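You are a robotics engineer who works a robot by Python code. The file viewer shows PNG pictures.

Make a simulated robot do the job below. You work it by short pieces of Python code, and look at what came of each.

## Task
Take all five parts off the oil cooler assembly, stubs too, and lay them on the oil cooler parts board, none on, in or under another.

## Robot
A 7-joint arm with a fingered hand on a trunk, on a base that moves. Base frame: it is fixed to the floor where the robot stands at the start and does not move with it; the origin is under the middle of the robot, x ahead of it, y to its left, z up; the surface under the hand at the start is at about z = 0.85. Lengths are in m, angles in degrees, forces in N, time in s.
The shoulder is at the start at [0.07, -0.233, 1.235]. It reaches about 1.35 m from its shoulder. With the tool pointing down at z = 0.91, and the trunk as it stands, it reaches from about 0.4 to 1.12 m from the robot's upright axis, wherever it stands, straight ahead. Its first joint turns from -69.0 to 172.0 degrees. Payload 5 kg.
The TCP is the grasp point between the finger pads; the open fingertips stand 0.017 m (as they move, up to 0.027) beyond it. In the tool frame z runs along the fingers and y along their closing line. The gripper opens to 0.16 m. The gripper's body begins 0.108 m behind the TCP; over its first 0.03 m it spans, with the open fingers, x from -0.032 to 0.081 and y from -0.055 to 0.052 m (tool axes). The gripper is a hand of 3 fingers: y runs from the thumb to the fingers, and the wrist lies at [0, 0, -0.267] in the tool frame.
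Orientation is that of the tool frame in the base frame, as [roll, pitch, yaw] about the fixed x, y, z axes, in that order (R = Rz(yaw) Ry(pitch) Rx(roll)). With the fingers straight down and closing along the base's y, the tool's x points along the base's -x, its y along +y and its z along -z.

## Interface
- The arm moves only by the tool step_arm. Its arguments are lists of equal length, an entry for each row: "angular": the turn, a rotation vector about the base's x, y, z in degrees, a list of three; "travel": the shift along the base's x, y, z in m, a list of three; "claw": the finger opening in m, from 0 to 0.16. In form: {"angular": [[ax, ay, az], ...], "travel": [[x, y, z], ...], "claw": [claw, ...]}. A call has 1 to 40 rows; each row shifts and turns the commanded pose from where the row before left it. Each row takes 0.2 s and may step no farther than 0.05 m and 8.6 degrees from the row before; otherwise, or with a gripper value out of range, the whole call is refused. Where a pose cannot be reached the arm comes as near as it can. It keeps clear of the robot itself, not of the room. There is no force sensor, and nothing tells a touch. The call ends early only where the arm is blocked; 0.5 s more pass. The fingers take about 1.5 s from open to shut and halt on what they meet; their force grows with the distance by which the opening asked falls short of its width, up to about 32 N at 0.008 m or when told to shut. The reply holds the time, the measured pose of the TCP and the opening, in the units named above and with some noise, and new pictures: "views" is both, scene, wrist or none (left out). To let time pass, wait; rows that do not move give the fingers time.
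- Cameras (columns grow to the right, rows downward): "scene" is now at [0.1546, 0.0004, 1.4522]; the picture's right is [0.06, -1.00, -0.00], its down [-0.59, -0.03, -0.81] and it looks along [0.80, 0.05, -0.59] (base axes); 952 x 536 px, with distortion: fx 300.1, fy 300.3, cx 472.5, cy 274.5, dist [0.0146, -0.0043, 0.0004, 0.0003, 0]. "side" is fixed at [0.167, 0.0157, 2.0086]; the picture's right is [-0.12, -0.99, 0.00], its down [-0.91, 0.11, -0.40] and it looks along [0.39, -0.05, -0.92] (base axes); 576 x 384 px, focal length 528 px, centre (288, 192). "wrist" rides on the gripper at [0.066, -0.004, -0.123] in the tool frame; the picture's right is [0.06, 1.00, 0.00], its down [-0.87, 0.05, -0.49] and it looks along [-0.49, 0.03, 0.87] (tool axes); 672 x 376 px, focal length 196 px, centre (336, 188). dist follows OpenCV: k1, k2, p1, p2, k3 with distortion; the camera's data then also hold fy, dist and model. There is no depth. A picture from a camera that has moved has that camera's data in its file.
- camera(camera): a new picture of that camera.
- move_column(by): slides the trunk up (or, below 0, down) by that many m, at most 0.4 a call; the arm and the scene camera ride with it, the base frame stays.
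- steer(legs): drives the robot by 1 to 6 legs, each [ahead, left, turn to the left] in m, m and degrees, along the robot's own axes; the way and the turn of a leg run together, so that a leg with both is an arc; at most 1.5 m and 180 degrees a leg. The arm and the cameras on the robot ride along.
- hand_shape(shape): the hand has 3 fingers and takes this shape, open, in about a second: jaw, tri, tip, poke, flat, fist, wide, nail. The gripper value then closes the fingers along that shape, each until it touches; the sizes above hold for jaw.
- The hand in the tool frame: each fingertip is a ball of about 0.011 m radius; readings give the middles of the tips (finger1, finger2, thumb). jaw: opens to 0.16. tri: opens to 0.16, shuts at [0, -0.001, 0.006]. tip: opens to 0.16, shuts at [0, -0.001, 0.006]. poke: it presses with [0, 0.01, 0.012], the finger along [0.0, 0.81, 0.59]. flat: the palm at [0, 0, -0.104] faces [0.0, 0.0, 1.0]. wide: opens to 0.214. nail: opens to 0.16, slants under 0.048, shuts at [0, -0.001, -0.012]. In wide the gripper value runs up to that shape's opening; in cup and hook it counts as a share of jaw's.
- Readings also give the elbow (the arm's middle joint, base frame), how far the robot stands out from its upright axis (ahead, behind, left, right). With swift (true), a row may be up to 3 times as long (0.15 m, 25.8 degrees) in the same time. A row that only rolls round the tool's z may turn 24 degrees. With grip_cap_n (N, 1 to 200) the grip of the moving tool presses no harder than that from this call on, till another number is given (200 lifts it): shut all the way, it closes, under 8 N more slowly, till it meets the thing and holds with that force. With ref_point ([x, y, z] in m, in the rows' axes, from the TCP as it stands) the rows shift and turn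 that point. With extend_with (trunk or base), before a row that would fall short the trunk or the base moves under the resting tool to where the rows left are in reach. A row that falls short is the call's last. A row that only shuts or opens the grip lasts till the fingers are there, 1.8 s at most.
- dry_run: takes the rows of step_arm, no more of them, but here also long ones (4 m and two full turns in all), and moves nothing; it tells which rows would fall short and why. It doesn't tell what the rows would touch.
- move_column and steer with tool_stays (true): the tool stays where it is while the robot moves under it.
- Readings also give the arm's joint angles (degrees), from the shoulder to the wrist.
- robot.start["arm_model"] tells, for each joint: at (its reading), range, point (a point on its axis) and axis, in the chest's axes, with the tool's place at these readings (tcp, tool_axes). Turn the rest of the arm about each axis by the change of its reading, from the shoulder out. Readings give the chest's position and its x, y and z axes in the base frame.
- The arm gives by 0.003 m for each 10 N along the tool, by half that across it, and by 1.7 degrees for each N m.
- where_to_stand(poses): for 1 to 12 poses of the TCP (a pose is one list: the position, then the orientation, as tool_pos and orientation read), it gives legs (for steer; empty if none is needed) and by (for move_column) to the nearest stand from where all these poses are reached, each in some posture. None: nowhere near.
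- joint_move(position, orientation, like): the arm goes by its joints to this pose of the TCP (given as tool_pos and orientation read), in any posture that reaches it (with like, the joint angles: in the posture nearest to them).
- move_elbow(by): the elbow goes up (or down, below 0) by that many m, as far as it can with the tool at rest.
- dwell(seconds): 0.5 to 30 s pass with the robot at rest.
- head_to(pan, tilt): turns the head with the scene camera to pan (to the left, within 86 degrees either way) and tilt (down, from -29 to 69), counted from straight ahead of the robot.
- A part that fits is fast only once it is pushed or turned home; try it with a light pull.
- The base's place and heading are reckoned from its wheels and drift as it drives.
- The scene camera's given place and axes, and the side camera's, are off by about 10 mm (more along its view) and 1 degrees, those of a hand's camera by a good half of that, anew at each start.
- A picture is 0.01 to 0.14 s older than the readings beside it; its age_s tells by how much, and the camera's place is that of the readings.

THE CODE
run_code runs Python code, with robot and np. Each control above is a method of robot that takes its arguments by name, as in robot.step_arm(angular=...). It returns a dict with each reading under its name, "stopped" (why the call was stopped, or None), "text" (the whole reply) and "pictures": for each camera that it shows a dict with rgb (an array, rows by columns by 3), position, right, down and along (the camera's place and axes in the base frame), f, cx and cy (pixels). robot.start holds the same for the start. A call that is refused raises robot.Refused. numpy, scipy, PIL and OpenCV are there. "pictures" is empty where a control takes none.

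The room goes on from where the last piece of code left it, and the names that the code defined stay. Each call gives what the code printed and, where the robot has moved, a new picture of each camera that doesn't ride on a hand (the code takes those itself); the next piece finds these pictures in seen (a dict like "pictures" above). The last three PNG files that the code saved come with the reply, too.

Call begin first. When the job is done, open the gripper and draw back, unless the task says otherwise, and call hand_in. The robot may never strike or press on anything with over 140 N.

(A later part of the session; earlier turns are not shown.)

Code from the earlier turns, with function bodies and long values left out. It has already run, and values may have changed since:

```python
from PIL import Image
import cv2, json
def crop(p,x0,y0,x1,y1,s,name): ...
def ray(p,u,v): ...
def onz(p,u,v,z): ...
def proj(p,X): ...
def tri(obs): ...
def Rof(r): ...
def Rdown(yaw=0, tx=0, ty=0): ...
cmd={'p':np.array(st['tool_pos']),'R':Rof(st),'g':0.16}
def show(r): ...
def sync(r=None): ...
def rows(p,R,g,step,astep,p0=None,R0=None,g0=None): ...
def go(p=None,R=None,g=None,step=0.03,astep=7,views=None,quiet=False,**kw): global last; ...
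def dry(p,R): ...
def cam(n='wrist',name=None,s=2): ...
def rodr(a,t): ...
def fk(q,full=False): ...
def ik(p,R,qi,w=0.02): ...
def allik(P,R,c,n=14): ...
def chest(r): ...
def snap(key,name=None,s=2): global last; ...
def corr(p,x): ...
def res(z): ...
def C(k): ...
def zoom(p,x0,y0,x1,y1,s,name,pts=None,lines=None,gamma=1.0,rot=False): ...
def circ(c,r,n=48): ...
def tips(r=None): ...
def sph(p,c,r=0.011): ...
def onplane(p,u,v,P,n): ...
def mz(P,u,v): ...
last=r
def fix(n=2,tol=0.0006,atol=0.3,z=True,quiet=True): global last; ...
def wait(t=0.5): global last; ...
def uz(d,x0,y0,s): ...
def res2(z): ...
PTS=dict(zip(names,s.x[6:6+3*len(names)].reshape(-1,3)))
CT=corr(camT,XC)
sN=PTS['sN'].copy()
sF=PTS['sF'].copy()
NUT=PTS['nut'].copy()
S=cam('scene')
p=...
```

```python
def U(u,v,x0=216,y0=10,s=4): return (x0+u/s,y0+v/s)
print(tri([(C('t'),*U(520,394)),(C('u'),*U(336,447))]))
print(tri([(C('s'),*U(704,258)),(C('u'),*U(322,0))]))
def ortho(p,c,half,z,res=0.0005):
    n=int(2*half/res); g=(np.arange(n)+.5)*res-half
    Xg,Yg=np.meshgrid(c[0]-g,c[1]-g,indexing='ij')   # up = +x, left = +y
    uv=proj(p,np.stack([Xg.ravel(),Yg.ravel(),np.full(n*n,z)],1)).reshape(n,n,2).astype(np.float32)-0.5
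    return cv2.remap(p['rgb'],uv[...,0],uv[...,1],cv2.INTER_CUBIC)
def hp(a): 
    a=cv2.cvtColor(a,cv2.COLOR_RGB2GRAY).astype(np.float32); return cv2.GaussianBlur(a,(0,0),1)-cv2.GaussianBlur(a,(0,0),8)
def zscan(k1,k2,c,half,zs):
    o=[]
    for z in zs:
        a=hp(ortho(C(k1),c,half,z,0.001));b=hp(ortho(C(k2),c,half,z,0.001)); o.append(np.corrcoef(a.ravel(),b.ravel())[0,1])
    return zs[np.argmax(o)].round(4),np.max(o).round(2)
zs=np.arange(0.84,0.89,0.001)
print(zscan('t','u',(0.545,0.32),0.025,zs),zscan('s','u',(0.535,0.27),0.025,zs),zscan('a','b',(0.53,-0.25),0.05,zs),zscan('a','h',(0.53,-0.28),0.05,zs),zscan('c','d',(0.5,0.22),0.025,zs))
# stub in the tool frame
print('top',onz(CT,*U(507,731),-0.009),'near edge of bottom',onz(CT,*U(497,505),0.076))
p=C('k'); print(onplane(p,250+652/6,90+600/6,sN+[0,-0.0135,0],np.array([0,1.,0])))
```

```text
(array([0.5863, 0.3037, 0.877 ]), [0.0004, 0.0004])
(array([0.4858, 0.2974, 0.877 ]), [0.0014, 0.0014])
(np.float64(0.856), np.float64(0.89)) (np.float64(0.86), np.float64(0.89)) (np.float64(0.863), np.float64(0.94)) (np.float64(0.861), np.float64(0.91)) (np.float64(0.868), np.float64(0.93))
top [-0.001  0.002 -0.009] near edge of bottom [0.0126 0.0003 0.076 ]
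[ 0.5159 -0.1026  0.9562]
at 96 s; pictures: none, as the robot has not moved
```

```python
pF=np.array([0.5863,0.3037,0.878]); pN=np.array([0.4862,0.2968,0.878])
go([0.5853,0.3022,0.99],step=0.015,quiet=True); wait(0.5); snap('v')
go([0.5853,0.3022,0.964],step=0.008); wait(0.5); show(last); snap('w')
ims=[zoom(C(k),296,100,386,190,6,None,pts=[pF],lines=[circ(pF,0.0068)],gamma=0.7) for k in 'vw']
def hcat(ims,name):
    im=Image.new('RGB',(sum(i.width for i in ims),max(i.height for i in ims)));x=0
    for i in ims: im.paste(i,(x,0));x+=i.width
    im.save(name)
hcat(ims,'a.png')
S=cam('scene'); zoom(S,280,230,400,350,7,'b.png',gamma=0.7)
```

```text
t 99.2 pos [0.5847, 0.3006, 0.9639] ori [-179.9, -0.3, -176.7] open 0.0329 J [120.3, -10.4, -111.0, 98.6, -59.2, 25.6, 107.1] stop None
t 99.7 pos [0.5849, 0.3007, 0.964] ori [-179.9, -0.2, -176.7] open 0.0328 J [120.3, -10.4, -111.0, 98.6, -59.2, 25.6, 107.1] stop None
at 100 s; pictures: scene, side, a.png, b.png
```

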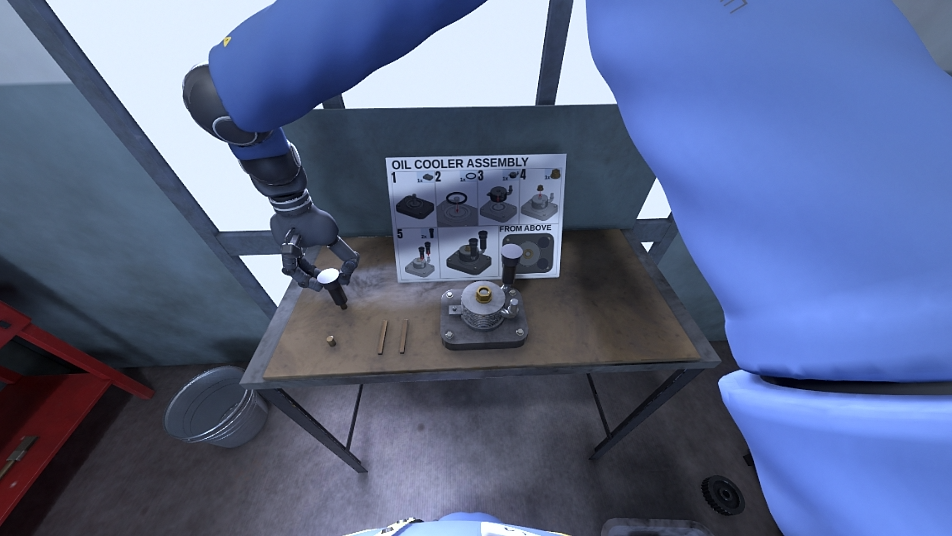

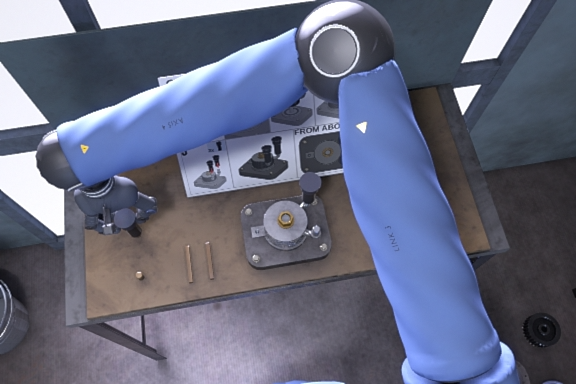

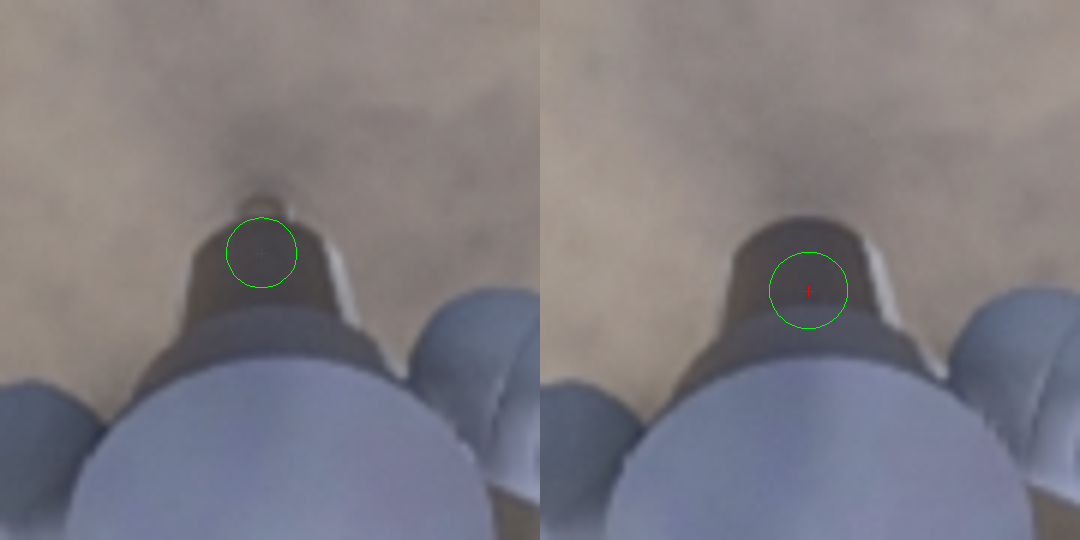

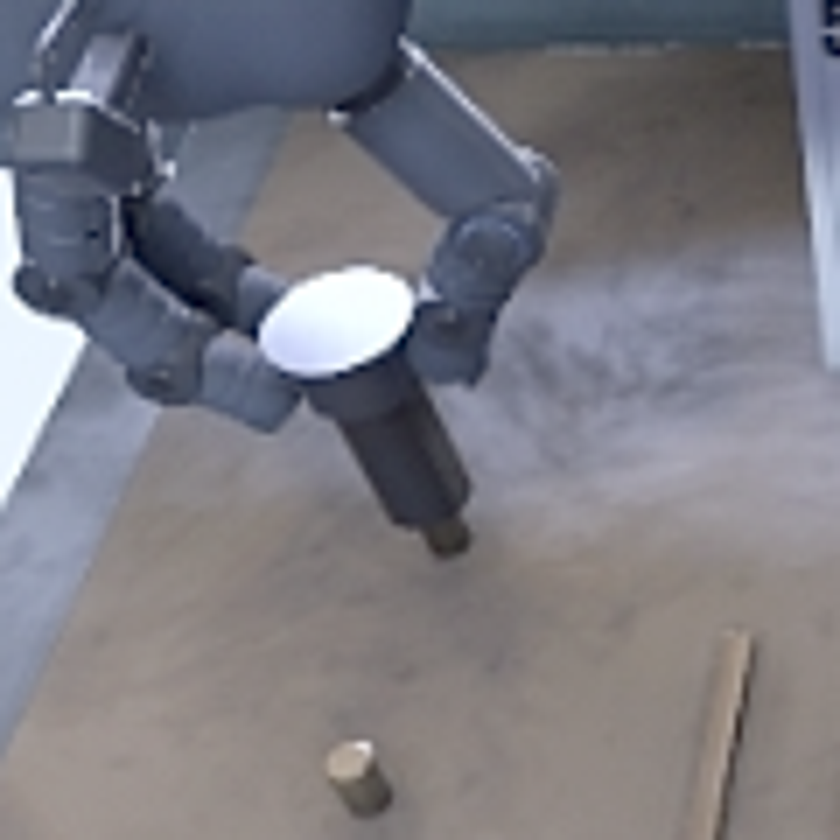

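```python
ims=[]
for z in (0.954,0.947,0.941,0.937):
    go([0.5855,0.303,z],step=0.003); print(z,last['fingertips']); snap('w')
    ims.append(zoom(C('w'),296,110,386,230,3,None,gamma=0.7))
    if last['tool_pos'][2]-z>0.003: break
hcat(ims,'a.png')
S=cam('scene'); zoom(S,280,230,400,350,7,'b.png',gamma=0.7)
```

```text
t 100.8 pos [0.5846, 0.3013, 0.9531] ori [-179.9, -0.2, -176.7] open 0.0328 J [119.6, -10.6, -111.4, 98.5, -59.0, 24.9, 107.1] stop None
0.954 [[0.0144, 0.025, 0.0055], [-0.0147, 0.0261, 0.0067], [0.0, -0.0272, 0.0035]]
t 101.9 pos [0.5842, 0.301, 0.9453] ori [-179.9, -0.3, -176.7] open 0.0328 J [119.0, -10.8, -111.7, 98.4, -58.9, 24.3, 107.1] stop None
0.947 [[0.0144, 0.025, 0.0055], [-0.0147, 0.0261, 0.0067], [0.0, -0.0272, 0.0035]]
t 102.6 pos [0.5836, 0.3025, 0.9406] ori [-179.8, -0.3, -176.7] open 0.0328 J [118.6, -11.0, -111.9, 98.3, -58.8, 24.0, 107.1] stop None
0.941 [[0.0144, 0.025, 0.0055], [-0.0147, 0.0261, 0.0067], [0.0, -0.0272, 0.0035]]
t 103.2 pos [0.5853, 0.3027, 0.9376] ori [-179.9, -0.3, -176.7] open 0.0328 J [118.3, -11.0, -112.1, 98.2, -58.8, 23.7, 107.0] stop None
0.937 [[0.0144, 0.025, 0.0055], [-0.0147, 0.0261, 0.0067], [0.0, -0.0272, 0.0035]]
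at 103 s; pictures: scene, side, a.png, b.png
```

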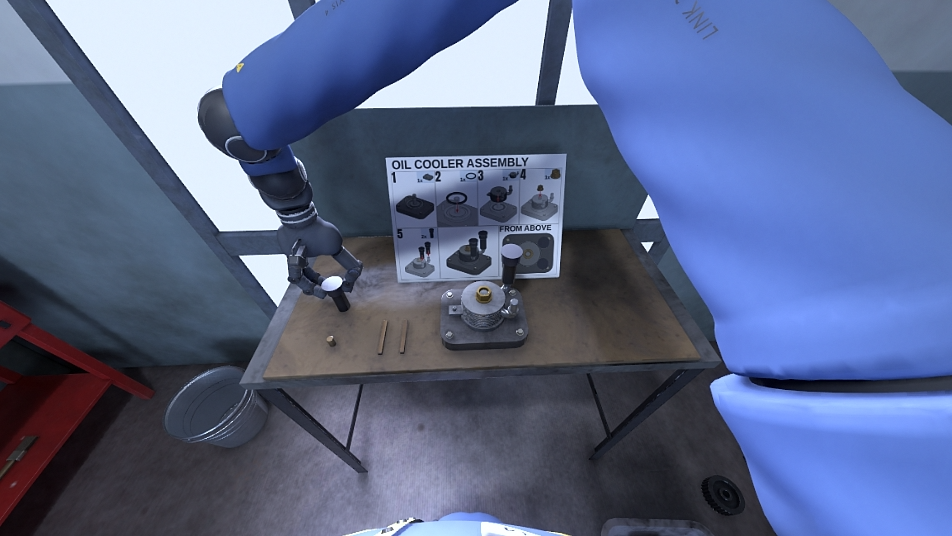

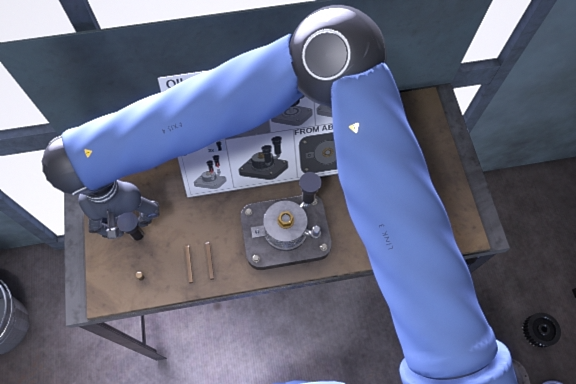

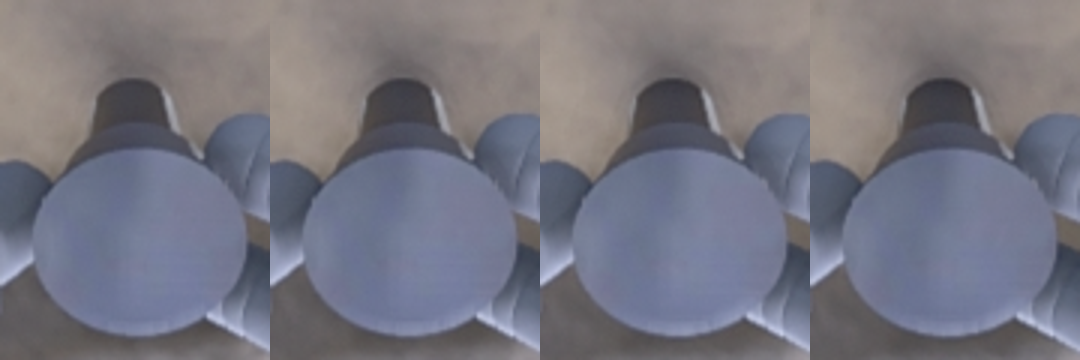

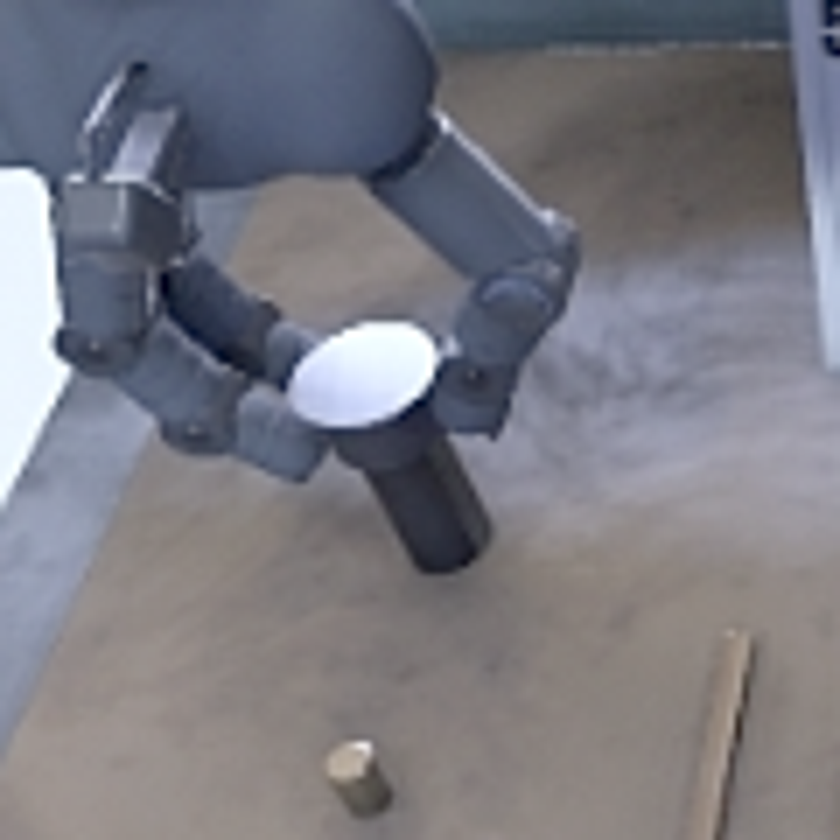

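```python
ims=[]
for z in (0.935,0.933,0.931,0.929):
    go([0.5855,0.303,z],step=0.003,quiet=True); wait(0.5); print(z,last['tool_pos'],last['joint angles'],last['fingertips']); snap('w')
    ims.append(zoom(C('w'),296,110,386,230,3,None,gamma=0.7))
    if last['tool_pos'][2]-z>0.002: break
hcat(ims,'a.png')
```

```text
0.935 [0.5853, 0.303, 0.9373] [118.2, -11.1, -112.1, 98.1, -58.8, 23.7, 107.0] [[0.0144, 0.025, 0.0055], [-0.0147, 0.0261, 0.0067], [0.0, -0.0272, 0.0035]]
at 104 s; pictures: scene, side, a.png
```

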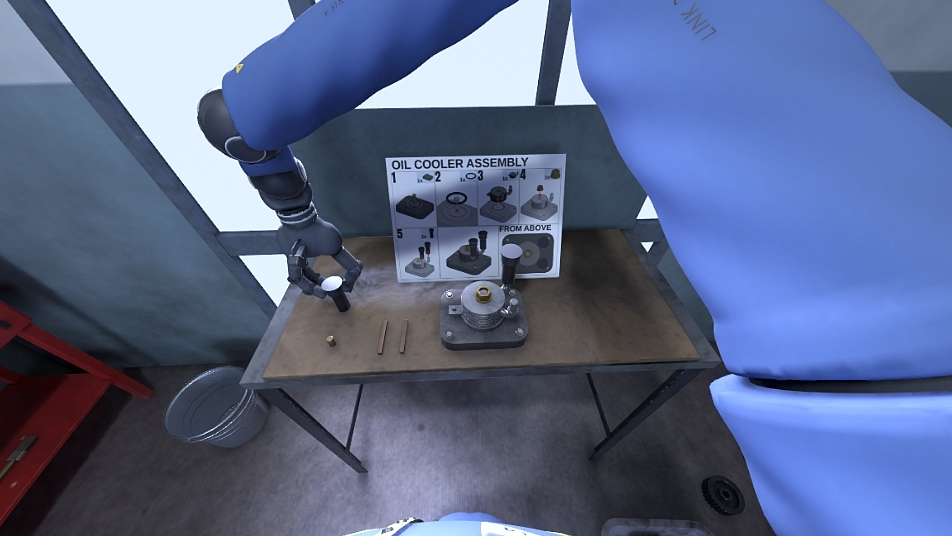

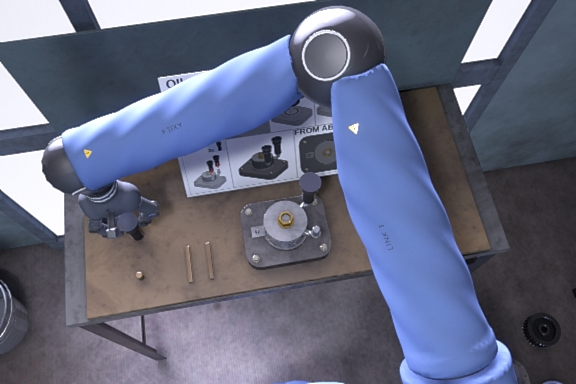

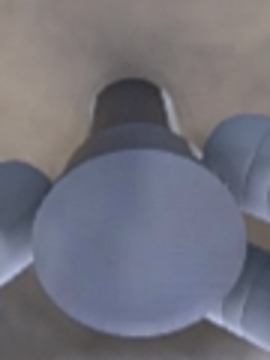

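```python
go([0.5855,0.303,0.937],quiet=True)
go(g=0.045,quiet=True); go(g=0.075)
go([0.5855,0.303,1.0],step=0.015); wait(0.5); snap('x')
zoom(C('x'),216,60,456,260,3,'a.png',pts=[pF],lines=[circ([pF[0],pF[1],0.9465],0.0215)],gamma=0.8)
go([0.56,0.25,1.11],step=0.03,quiet=True)
go([sF[0],sF[1]-0.0015,1.11],step=0.035,quiet=True)
go([sF[0],sF[1]-0.0015,1.075],step=0.02); wait(0.5); snap('y')
zoom(C('y'),216,90,456,310,4,'b.png',pts=list(tips())+[sF,NUT],lines=[circ(sF,0.0215)],gamma=0.8)
```

```text
t 106.6 pos [0.5853, 0.3028, 0.9373] ori [-179.9, -0.2, -176.7] open 0.0746 J [118.7, -11.1, -112.5, 98.3, -58.2, 24.0, 107.2] stop None
t 108.0 pos [0.5864, 0.3028, 0.9988] ori [-179.9, -0.2, -176.7] open 0.0747 J [122.6, -9.8, -109.4, 97.9, -60.4, 28.3, 106.4] stop None
t 114.2 pos [0.5931, -0.0858, 1.0746] ori [-179.9, -0.2, -176.7] open 0.0748 J [132.7, 29.0, -116.4, 125.2, -65.7, 27.7, 90.2] stop None
at 115 s; pictures: scene, side, a.png, b.png
```

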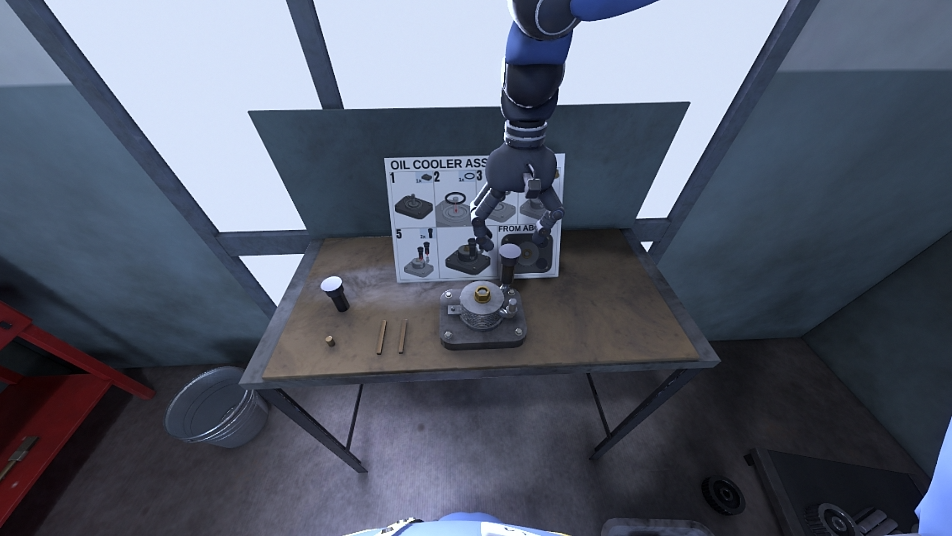

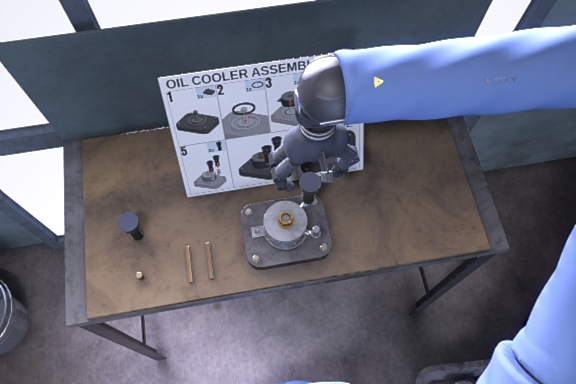

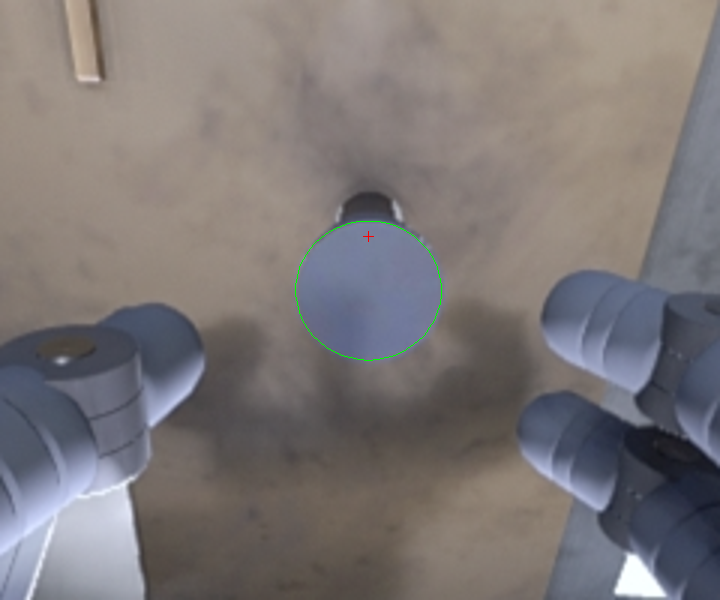

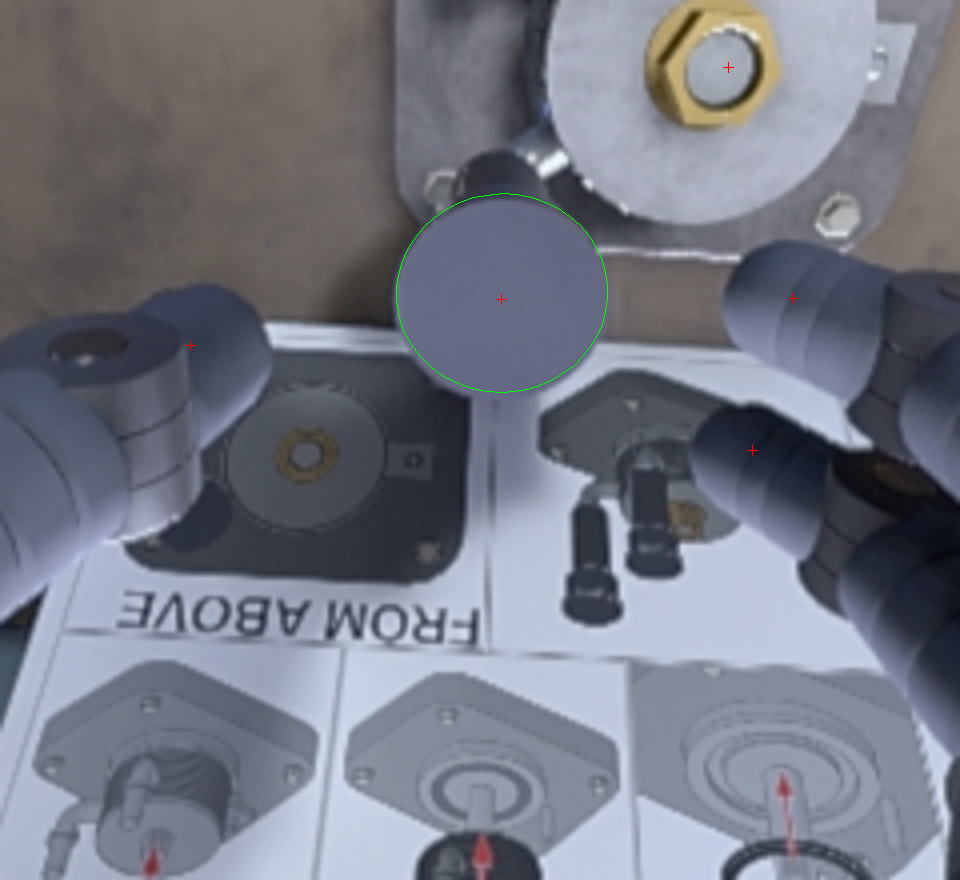

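```python
go([sF[0]+0.0005,sF[1]-0.0015,1.031],step=0.015); wait(0.5)
go(g=0.0); wait(0.5); show(last); print(last['fingertips']); zg=last['tool_pos'][2]
snap('p2'); i1=zoom(C('p2'),266,110,416,250,4,None,pts=[sF],lines=[circ(sF,0.0215)],gamma=0.8)
ok=True
for dz in (0.005,0.007,0.012,0.016):
    go(cmd['p']+[0,0,dz],step=0.003)
    if cmd['p'][2]-last['tool_pos'][2]>0.008: ok=False;break
if ok: go([cmd['p'][0],cmd['p'][1],1.13],step=0.012)
snap('q2'); i2=zoom(C('q2'),266,110,416,250,4,None,gamma=0.8); hcat([i1,i2],'a.png')
```

```text
t 115.9 pos [0.5947, -0.0853, 1.0282] ori [-179.9, -0.2, -176.7] open 0.0748 J [129.2, 28.3, -117.9, 126.1, -64.1, 23.1, 91.2] stop None
t 119.4 pos [0.5949, -0.0855, 1.0278] ori [180.0, -0.3, -176.7] open 0.0334 J [129.1, 28.5, -118.0, 126.1, -64.0, 23.0, 91.2] stop None
t 119.9 pos [0.5949, -0.0855, 1.0278] ori [180.0, -0.3, -176.7] open 0.033 J [129.1, 28.4, -118.0, 126.1, -64.0, 23.0, 91.2] stop None
[[0.0151, 0.0252, 0.0064], [-0.0147, 0.0238, 0.0054], [-0.0006, -0.0279, 0.0037]]
t 121.5 pos [0.593, -0.0852, 1.0354] ori [180.0, -0.2, -176.7] open 0.033 J [129.6, 28.6, -117.6, 126.1, -64.3, 23.6, 91.2] stop None
t 122.3 pos [0.5935, -0.0859, 1.0431] ori [180.0, -0.2, -176.7] open 0.033 J [130.1, 28.7, -117.2, 126.1, -64.7, 24.3, 91.1] stop None
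t 123.5 pos [0.5928, -0.0857, 1.0558] ori [-179.9, -0.2, -176.7] open 0.033 J [131.5, 28.8, -117.2, 125.8, -64.7, 25.8, 90.8] stop None
t 125.0 pos [0.592, -0.0852, 1.0687] ori [-179.9, -0.2, -176.7] open 0.033 J [132.4, 28.9, -116.5, 125.4, -65.4, 27.3, 90.5] stop None
t 126.4 pos [0.5923, -0.0852, 1.1303] ori [-179.9, -0.2, -176.7] open 0.033 J [136.6, 29.3, -114.6, 123.3, -68.0, 33.4, 88.4] stop None
at 126 s; pictures: scene, side, a.png
```

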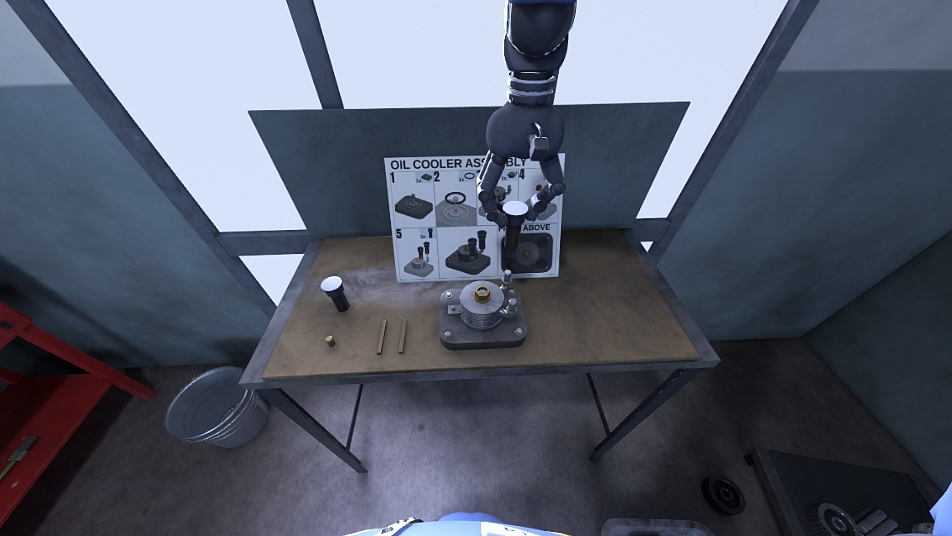

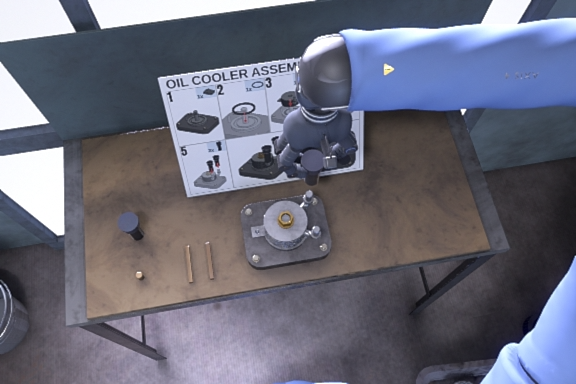

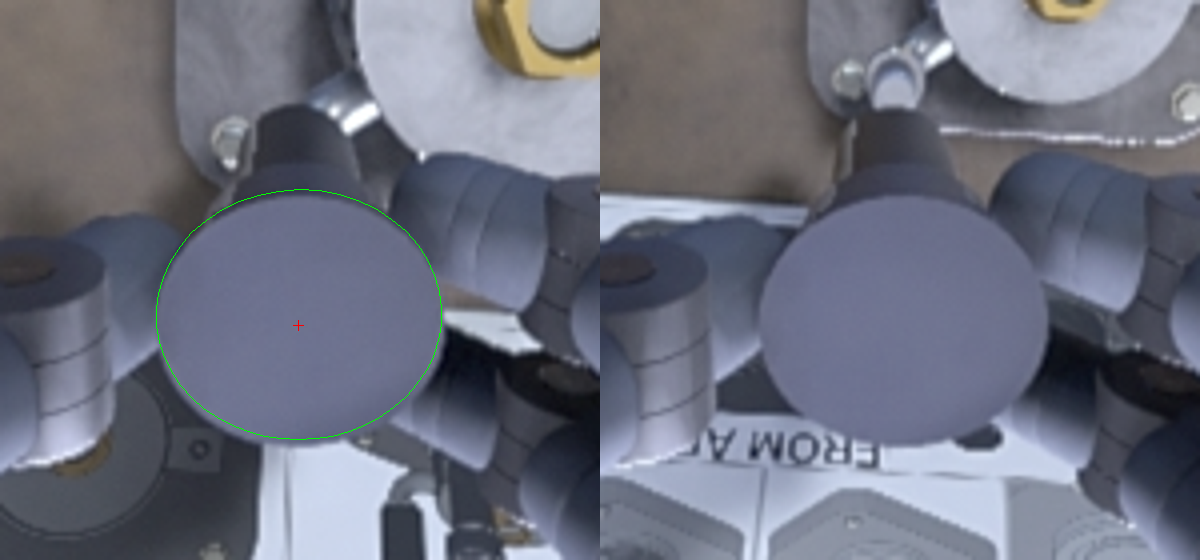

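```python
go([0.52,0.1,1.11],step=0.025,quiet=True)
go([0.505,0.24,1.03],step=0.025,quiet=True); wait(0.5); snap('s2')
go([0.505,0.296,1.0],step=0.02); wait(0.5); snap('t2')
hcat([zoom(C(k),296,70,436,190,4,None,pts=[pN],lines=[circ(pN,0.0068)],gamma=0.8) for k in('s2','t2')],'a.png')
```

```text
t 132.5 pos [0.504, 0.2954, 0.9988] ori [-179.8, -0.3, -176.7] open 0.033 J [124.0, -9.7, -105.6, 107.1, -59.4, 25.9, 115.9] stop None
at 133 s; pictures: scene, side, a.png
```

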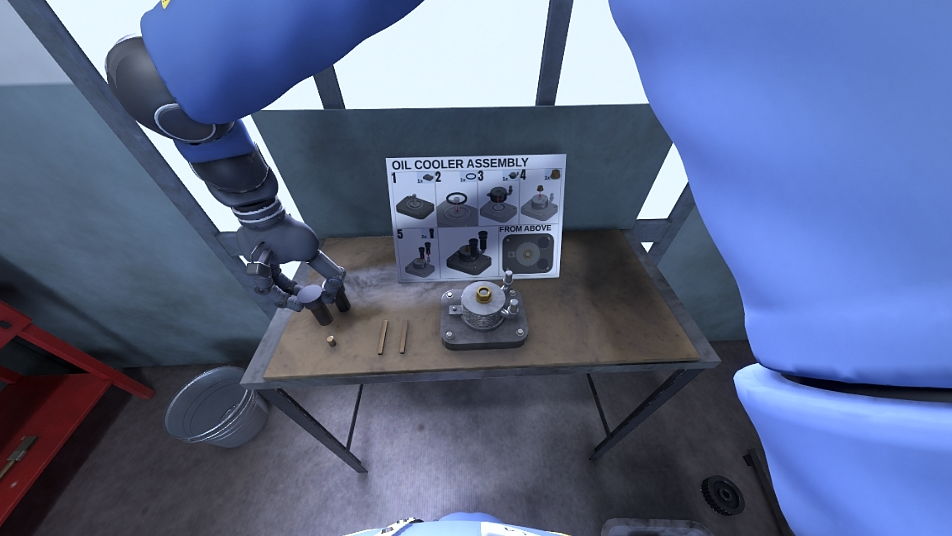

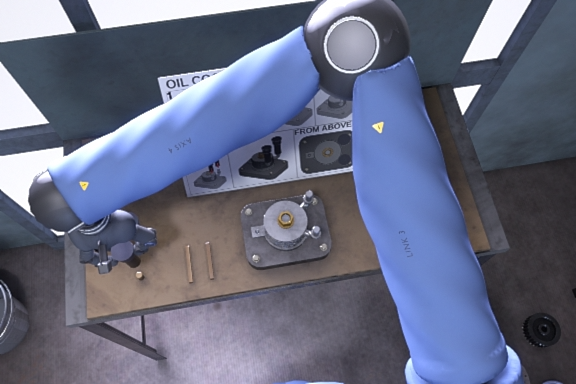

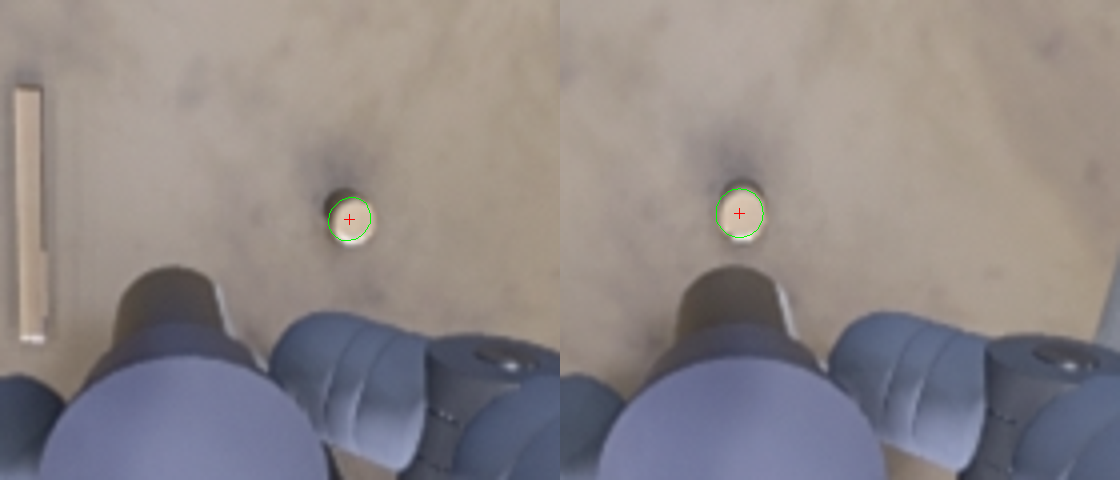

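```python
print(onz(C('s2'),296+353/4,70+222/4,0.88),onz(C('t2'),296+181/4,70+216/4,0.88))
T=np.array([0.4858,0.2963])
go([*T,0.99],step=0.015,quiet=True); wait(0.5); snap('v2'); ims=[zoom(C('v2'),296,110,386,230,3,None,pts=[pN],gamma=0.7)]
go([*T,0.962],step=0.008)
for z in (0.952,0.945,0.939,0.936,0.934):
    go([*T,z],step=0.003,quiet=True); print(z,last['tool_pos'],last['fingertips']); snap('w')
    ims.append(zoom(C('w'),296,110,386,230,3,None,gamma=0.7))
    if last['tool_pos'][2]-z>0.002: break
hcat(ims,'a.png')
S=cam('scene'); zoom(S,260,250,380,370,7,'b.png',gamma=0.7)
```

```text
[0.4865 0.2976 0.88  ] [0.4865 0.2972 0.88  ]
t 136.3 pos [0.4839, 0.2964, 0.9621] ori [-179.9, -0.2, -176.7] open 0.033 J [121.7, -11.0, -106.5, 109.1, -58.4, 22.2, 118.4] stop None
0.952 [0.4847, 0.298, 0.9523] [[0.0151, 0.0244, 0.0057], [-0.0146, 0.0232, 0.0048], [-0.0006, -0.0279, 0.0037]]
0.945 [0.4847, 0.2954, 0.9465] [[0.0151, 0.0244, 0.0057], [-0.0146, 0.0232, 0.0048], [-0.0006, -0.0279, 0.0037]]
0.939 [0.4856, 0.2964, 0.9405] [[0.0151, 0.0244, 0.0057], [-0.0146, 0.0232, 0.0048], [-0.0006, -0.0279, 0.0037]]
0.936 [0.4845, 0.2963, 0.9379] [[0.0151, 0.0244, 0.0057], [-0.0146, 0.0232, 0.0048], [-0.0006, -0.0279, 0.0037]]
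0.934 [0.4848, 0.2955, 0.9352] [[0.0151, 0.0244, 0.0057], [-0.0151, 0.023, 0.0048], [-0.0006, -0.0279, 0.0037]]
at 140 s; pictures: scene, side, a.png, b.png
```

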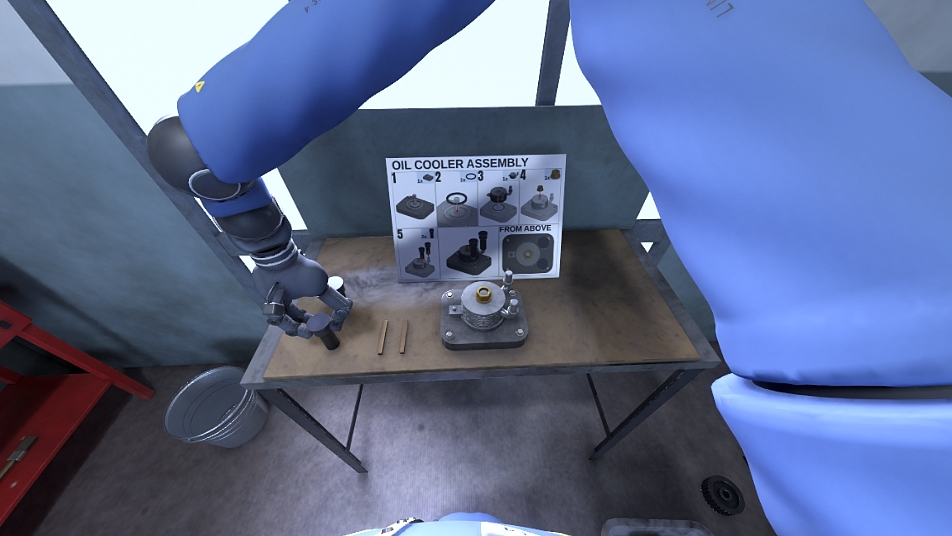

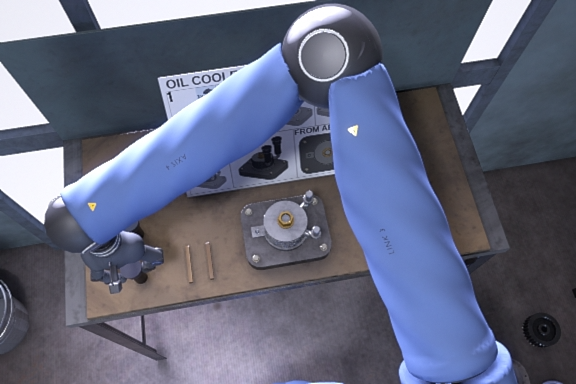

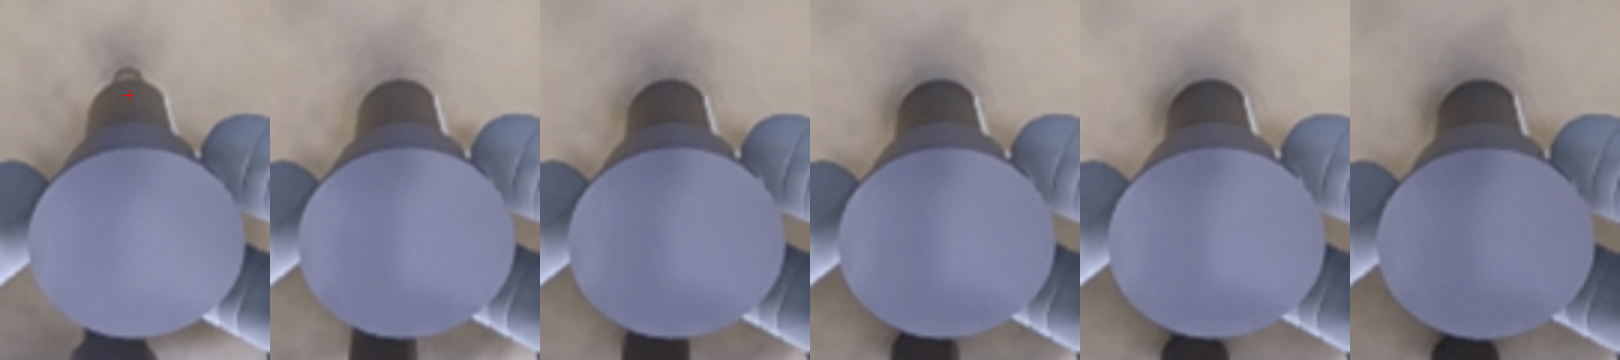

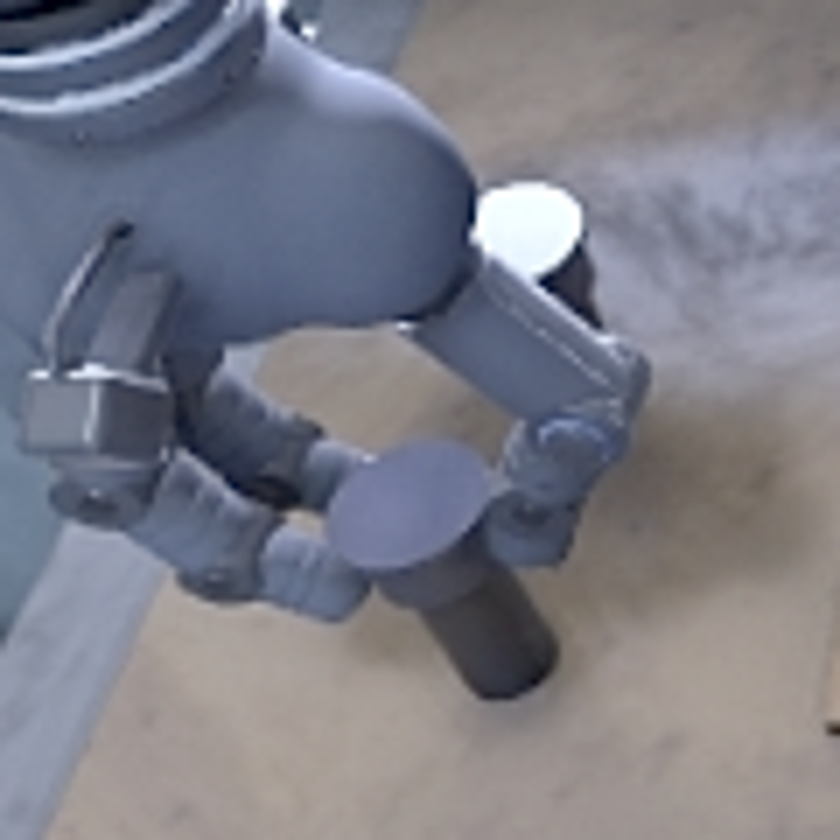

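```python
go([*T,0.935],quiet=True)
go(g=0.045,quiet=True); go(g=0.075,quiet=True)
go([*T,1.0],step=0.015,quiet=True); wait(0.5); snap('x2')
zoom(C('x2'),216,60,456,300,3,'a.png',pts=[pN],lines=[circ([pN[0],pN[1],0.9465],0.0215),circ([pF[0],pF[1],0.9465],0.0215)],gamma=0.8)
go([0.52,0.15,1.06],step=0.03,quiet=True)
go([0.54,0.03,1.04],g=0.12,step=0.03,quiet=True); wait(0.5); snap('n1')
go([0.59,-0.03,1.03],step=0.03,quiet=True); wait(0.5); snap('n2')
zoom(C('n1'),176,60,416,260,4,'b.png',pts=[NUT],gamma=0.8)
zoom(C('n2'),216,20,456,220,4,'c.png',pts=[NUT],gamma=0.8)
```

```text
at 150 s; pictures: scene, side, a.png, b.png, c.png
```

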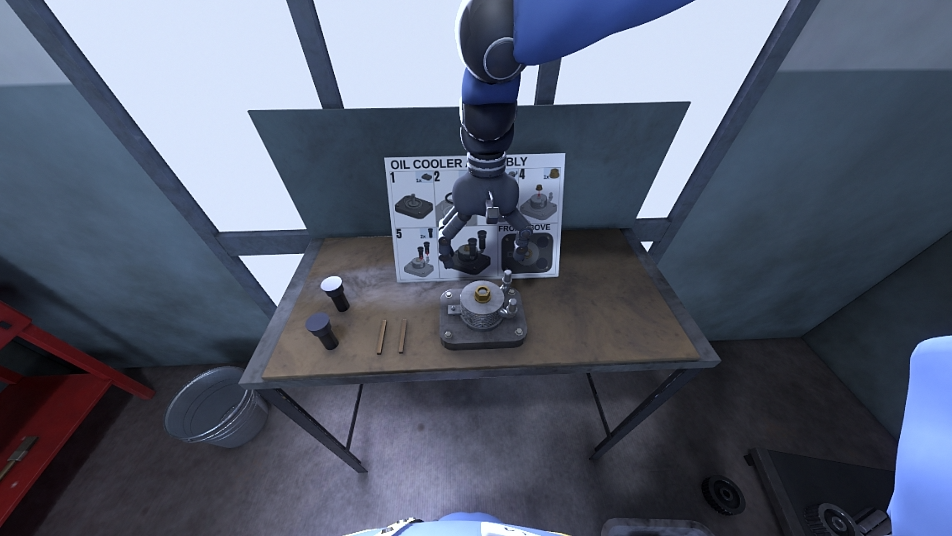

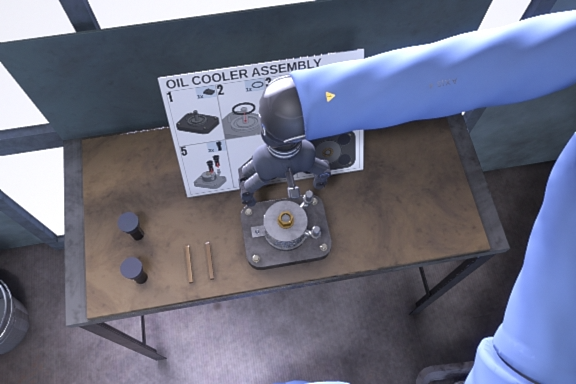

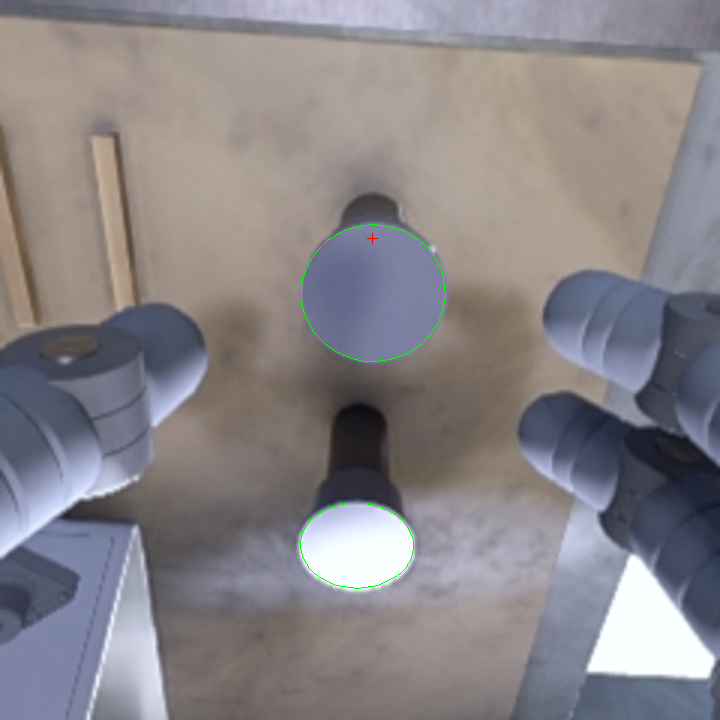

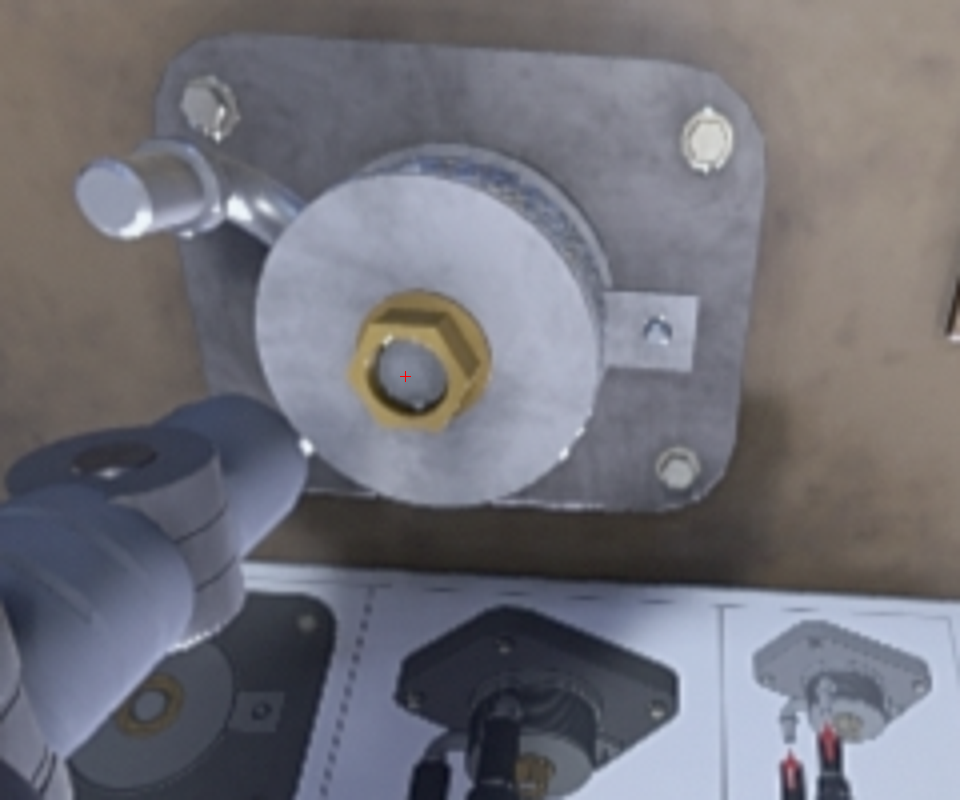

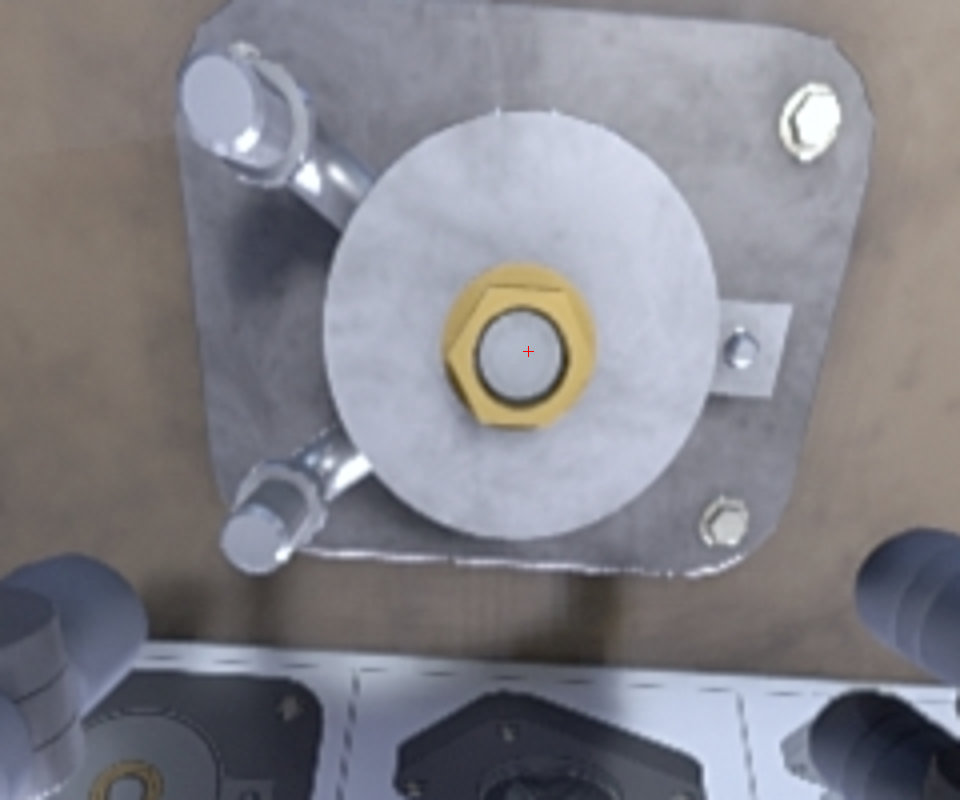

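```python
u1=lambda u,v:(176+u/4,60+v/4); u2=lambda u,v:(216+u/4,20+v/4)
print('spigN',tri([(C('n1'),*u1(113,199)),(C('n2'),*u2(220,104))]))
print('nut',tri([(C('n1'),*u1(408,378)),(C('n2'),*u2(521,358))]))
print('cooler top',tri([(C('n1'),*u1(427,347)),(C('n2'),*u2(521,340))]))
for z in (0.98,0.985): print('spigF',onz(C('n2'),*u2(254,540),z))
hexp=np.array([onz(C('n2'),*u2(*a),0.967) for a in [(487,287),(561,289),(595,360),(553,427),(482,424),(447,355)]]); c=hexp.mean(0)
print(c,np.linalg.norm(hexp-c,axis=1),np.degrees(np.arctan2(*(hexp-c)[:,[1,0]].T)))
print([onz(C('n2'),*u2(*a),0.947) for a in [(324,330),(720,330),(523,110),(517,540)]])
go([0.47,-0.03,1.27],step=0.035,quiet=True)
r=robot.head_to(pan=0,tilt=20)
ims=[];SH={}
for sh in ('jaw','tri','tip','nail'):
    last=robot.hand_shape(shape=sh); cmd['g']=0.16
    go(g=0.026,quiet=True); wait(0.5); print(sh,last['opening'],last['fingertips'])
    S=cam('scene'); snap('sh_'+sh); P=np.array(last['tool_pos']); Rr=Rof(last); SH[sh]=(S,dict(last))
    n=np.arange(-0.1,0.1,0.0004); m=np.arange(-0.13,0.03,0.0004); Yg,Zg=np.meshgrid(-n,m)
    X=P+Rr.apply(np.stack([0*Yg.ravel(),Yg.ravel(),Zg.ravel()],1)); uv=proj(S,X).reshape(*Yg.shape,2).astype(np.float32)-0.5
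    a=cv2.remap(S['rgb'],uv[...,0],uv[...,1],cv2.INTER_CUBIC); a=(255*(a/255.)**0.6).astype(np.uint8)
    for y in np.arange(-0.08,0.09,0.02): cv2.line(a,(int((0.1-y)/0.0004),0),(int((0.1-y)/0.0004),400),(0,255,0),1)
    for z in np.arange(-0.12,0.03,0.02): cv2.line(a,(0,int((z+0.13)/0.0004)),(500,int((z+0.13)/0.0004)),(0,255,0) if abs(z)>1e-6 else (255,0,0),1)
    for t in last['fingertips']: cv2.circle(a,(int((0.1-t[1])/0.0004),int((t[2]+0.13)/0.0004)),27,(255,255,0),1)
    ims.append(a)
Image.fromarray(np.vstack([np.hstack(ims[:2]),np.hstack(ims[2:])])).save('a.png')
hcat([zoom(C('sh_'+s),236,110,436,290,2,None,gamma=0.7) for s in ('jaw','tri','tip','nail')],'b.png')
```

```text
spigN (array([ 0.5156, -0.091 ,  0.9724]), [0.0, 0.0])
nut (array([ 0.5527, -0.0303,  0.9616]), [0.0002, 0.0002])
cooler top (array([ 0.5506, -0.0302,  0.9419]), [0.0001, 0.0001])
spigF [ 0.5946 -0.084   0.98  ]
spigF [ 0.5927 -0.0827  0.985 ]
[ 0.5521 -0.0307  0.967 ] [0.0154 0.0154 0.0157 0.0159 0.0157 0.0156] [-145.2714  156.3084   96.1102   34.8353  -24.4783  -85.7443]
[array([ 0.5537, -0.076 ,  0.947 ]), array([0.5425, 0.0149, 0.947 ]), array([ 0.5067, -0.0362,  0.947 ]), array([ 0.5983, -0.0243,  0.947 ])]
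jaw 0.0259 [[0.015, 0.0235, 0.0057], [-0.0152, 0.0227, 0.0062], [-0.0003, -0.0247, 0.0047]]
tri 0.0268 [[0.0152, 0.0229, 0.0064], [-0.0146, 0.0238, 0.0062], [-0.0001, -0.0251, 0.0056]]
tip 0.0272 [[0.0154, 0.0233, 0.0062], [-0.015, 0.0232, 0.006], [-0.0007, -0.0249, 0.0044]]
nail 0.0272 [[0.0155, 0.0244, -0.012], [-0.0143, 0.0235, -0.0117], [-0.0001, -0.0257, -0.0129]]
at 171 s; pictures: scene, side, a.png, b.png
```

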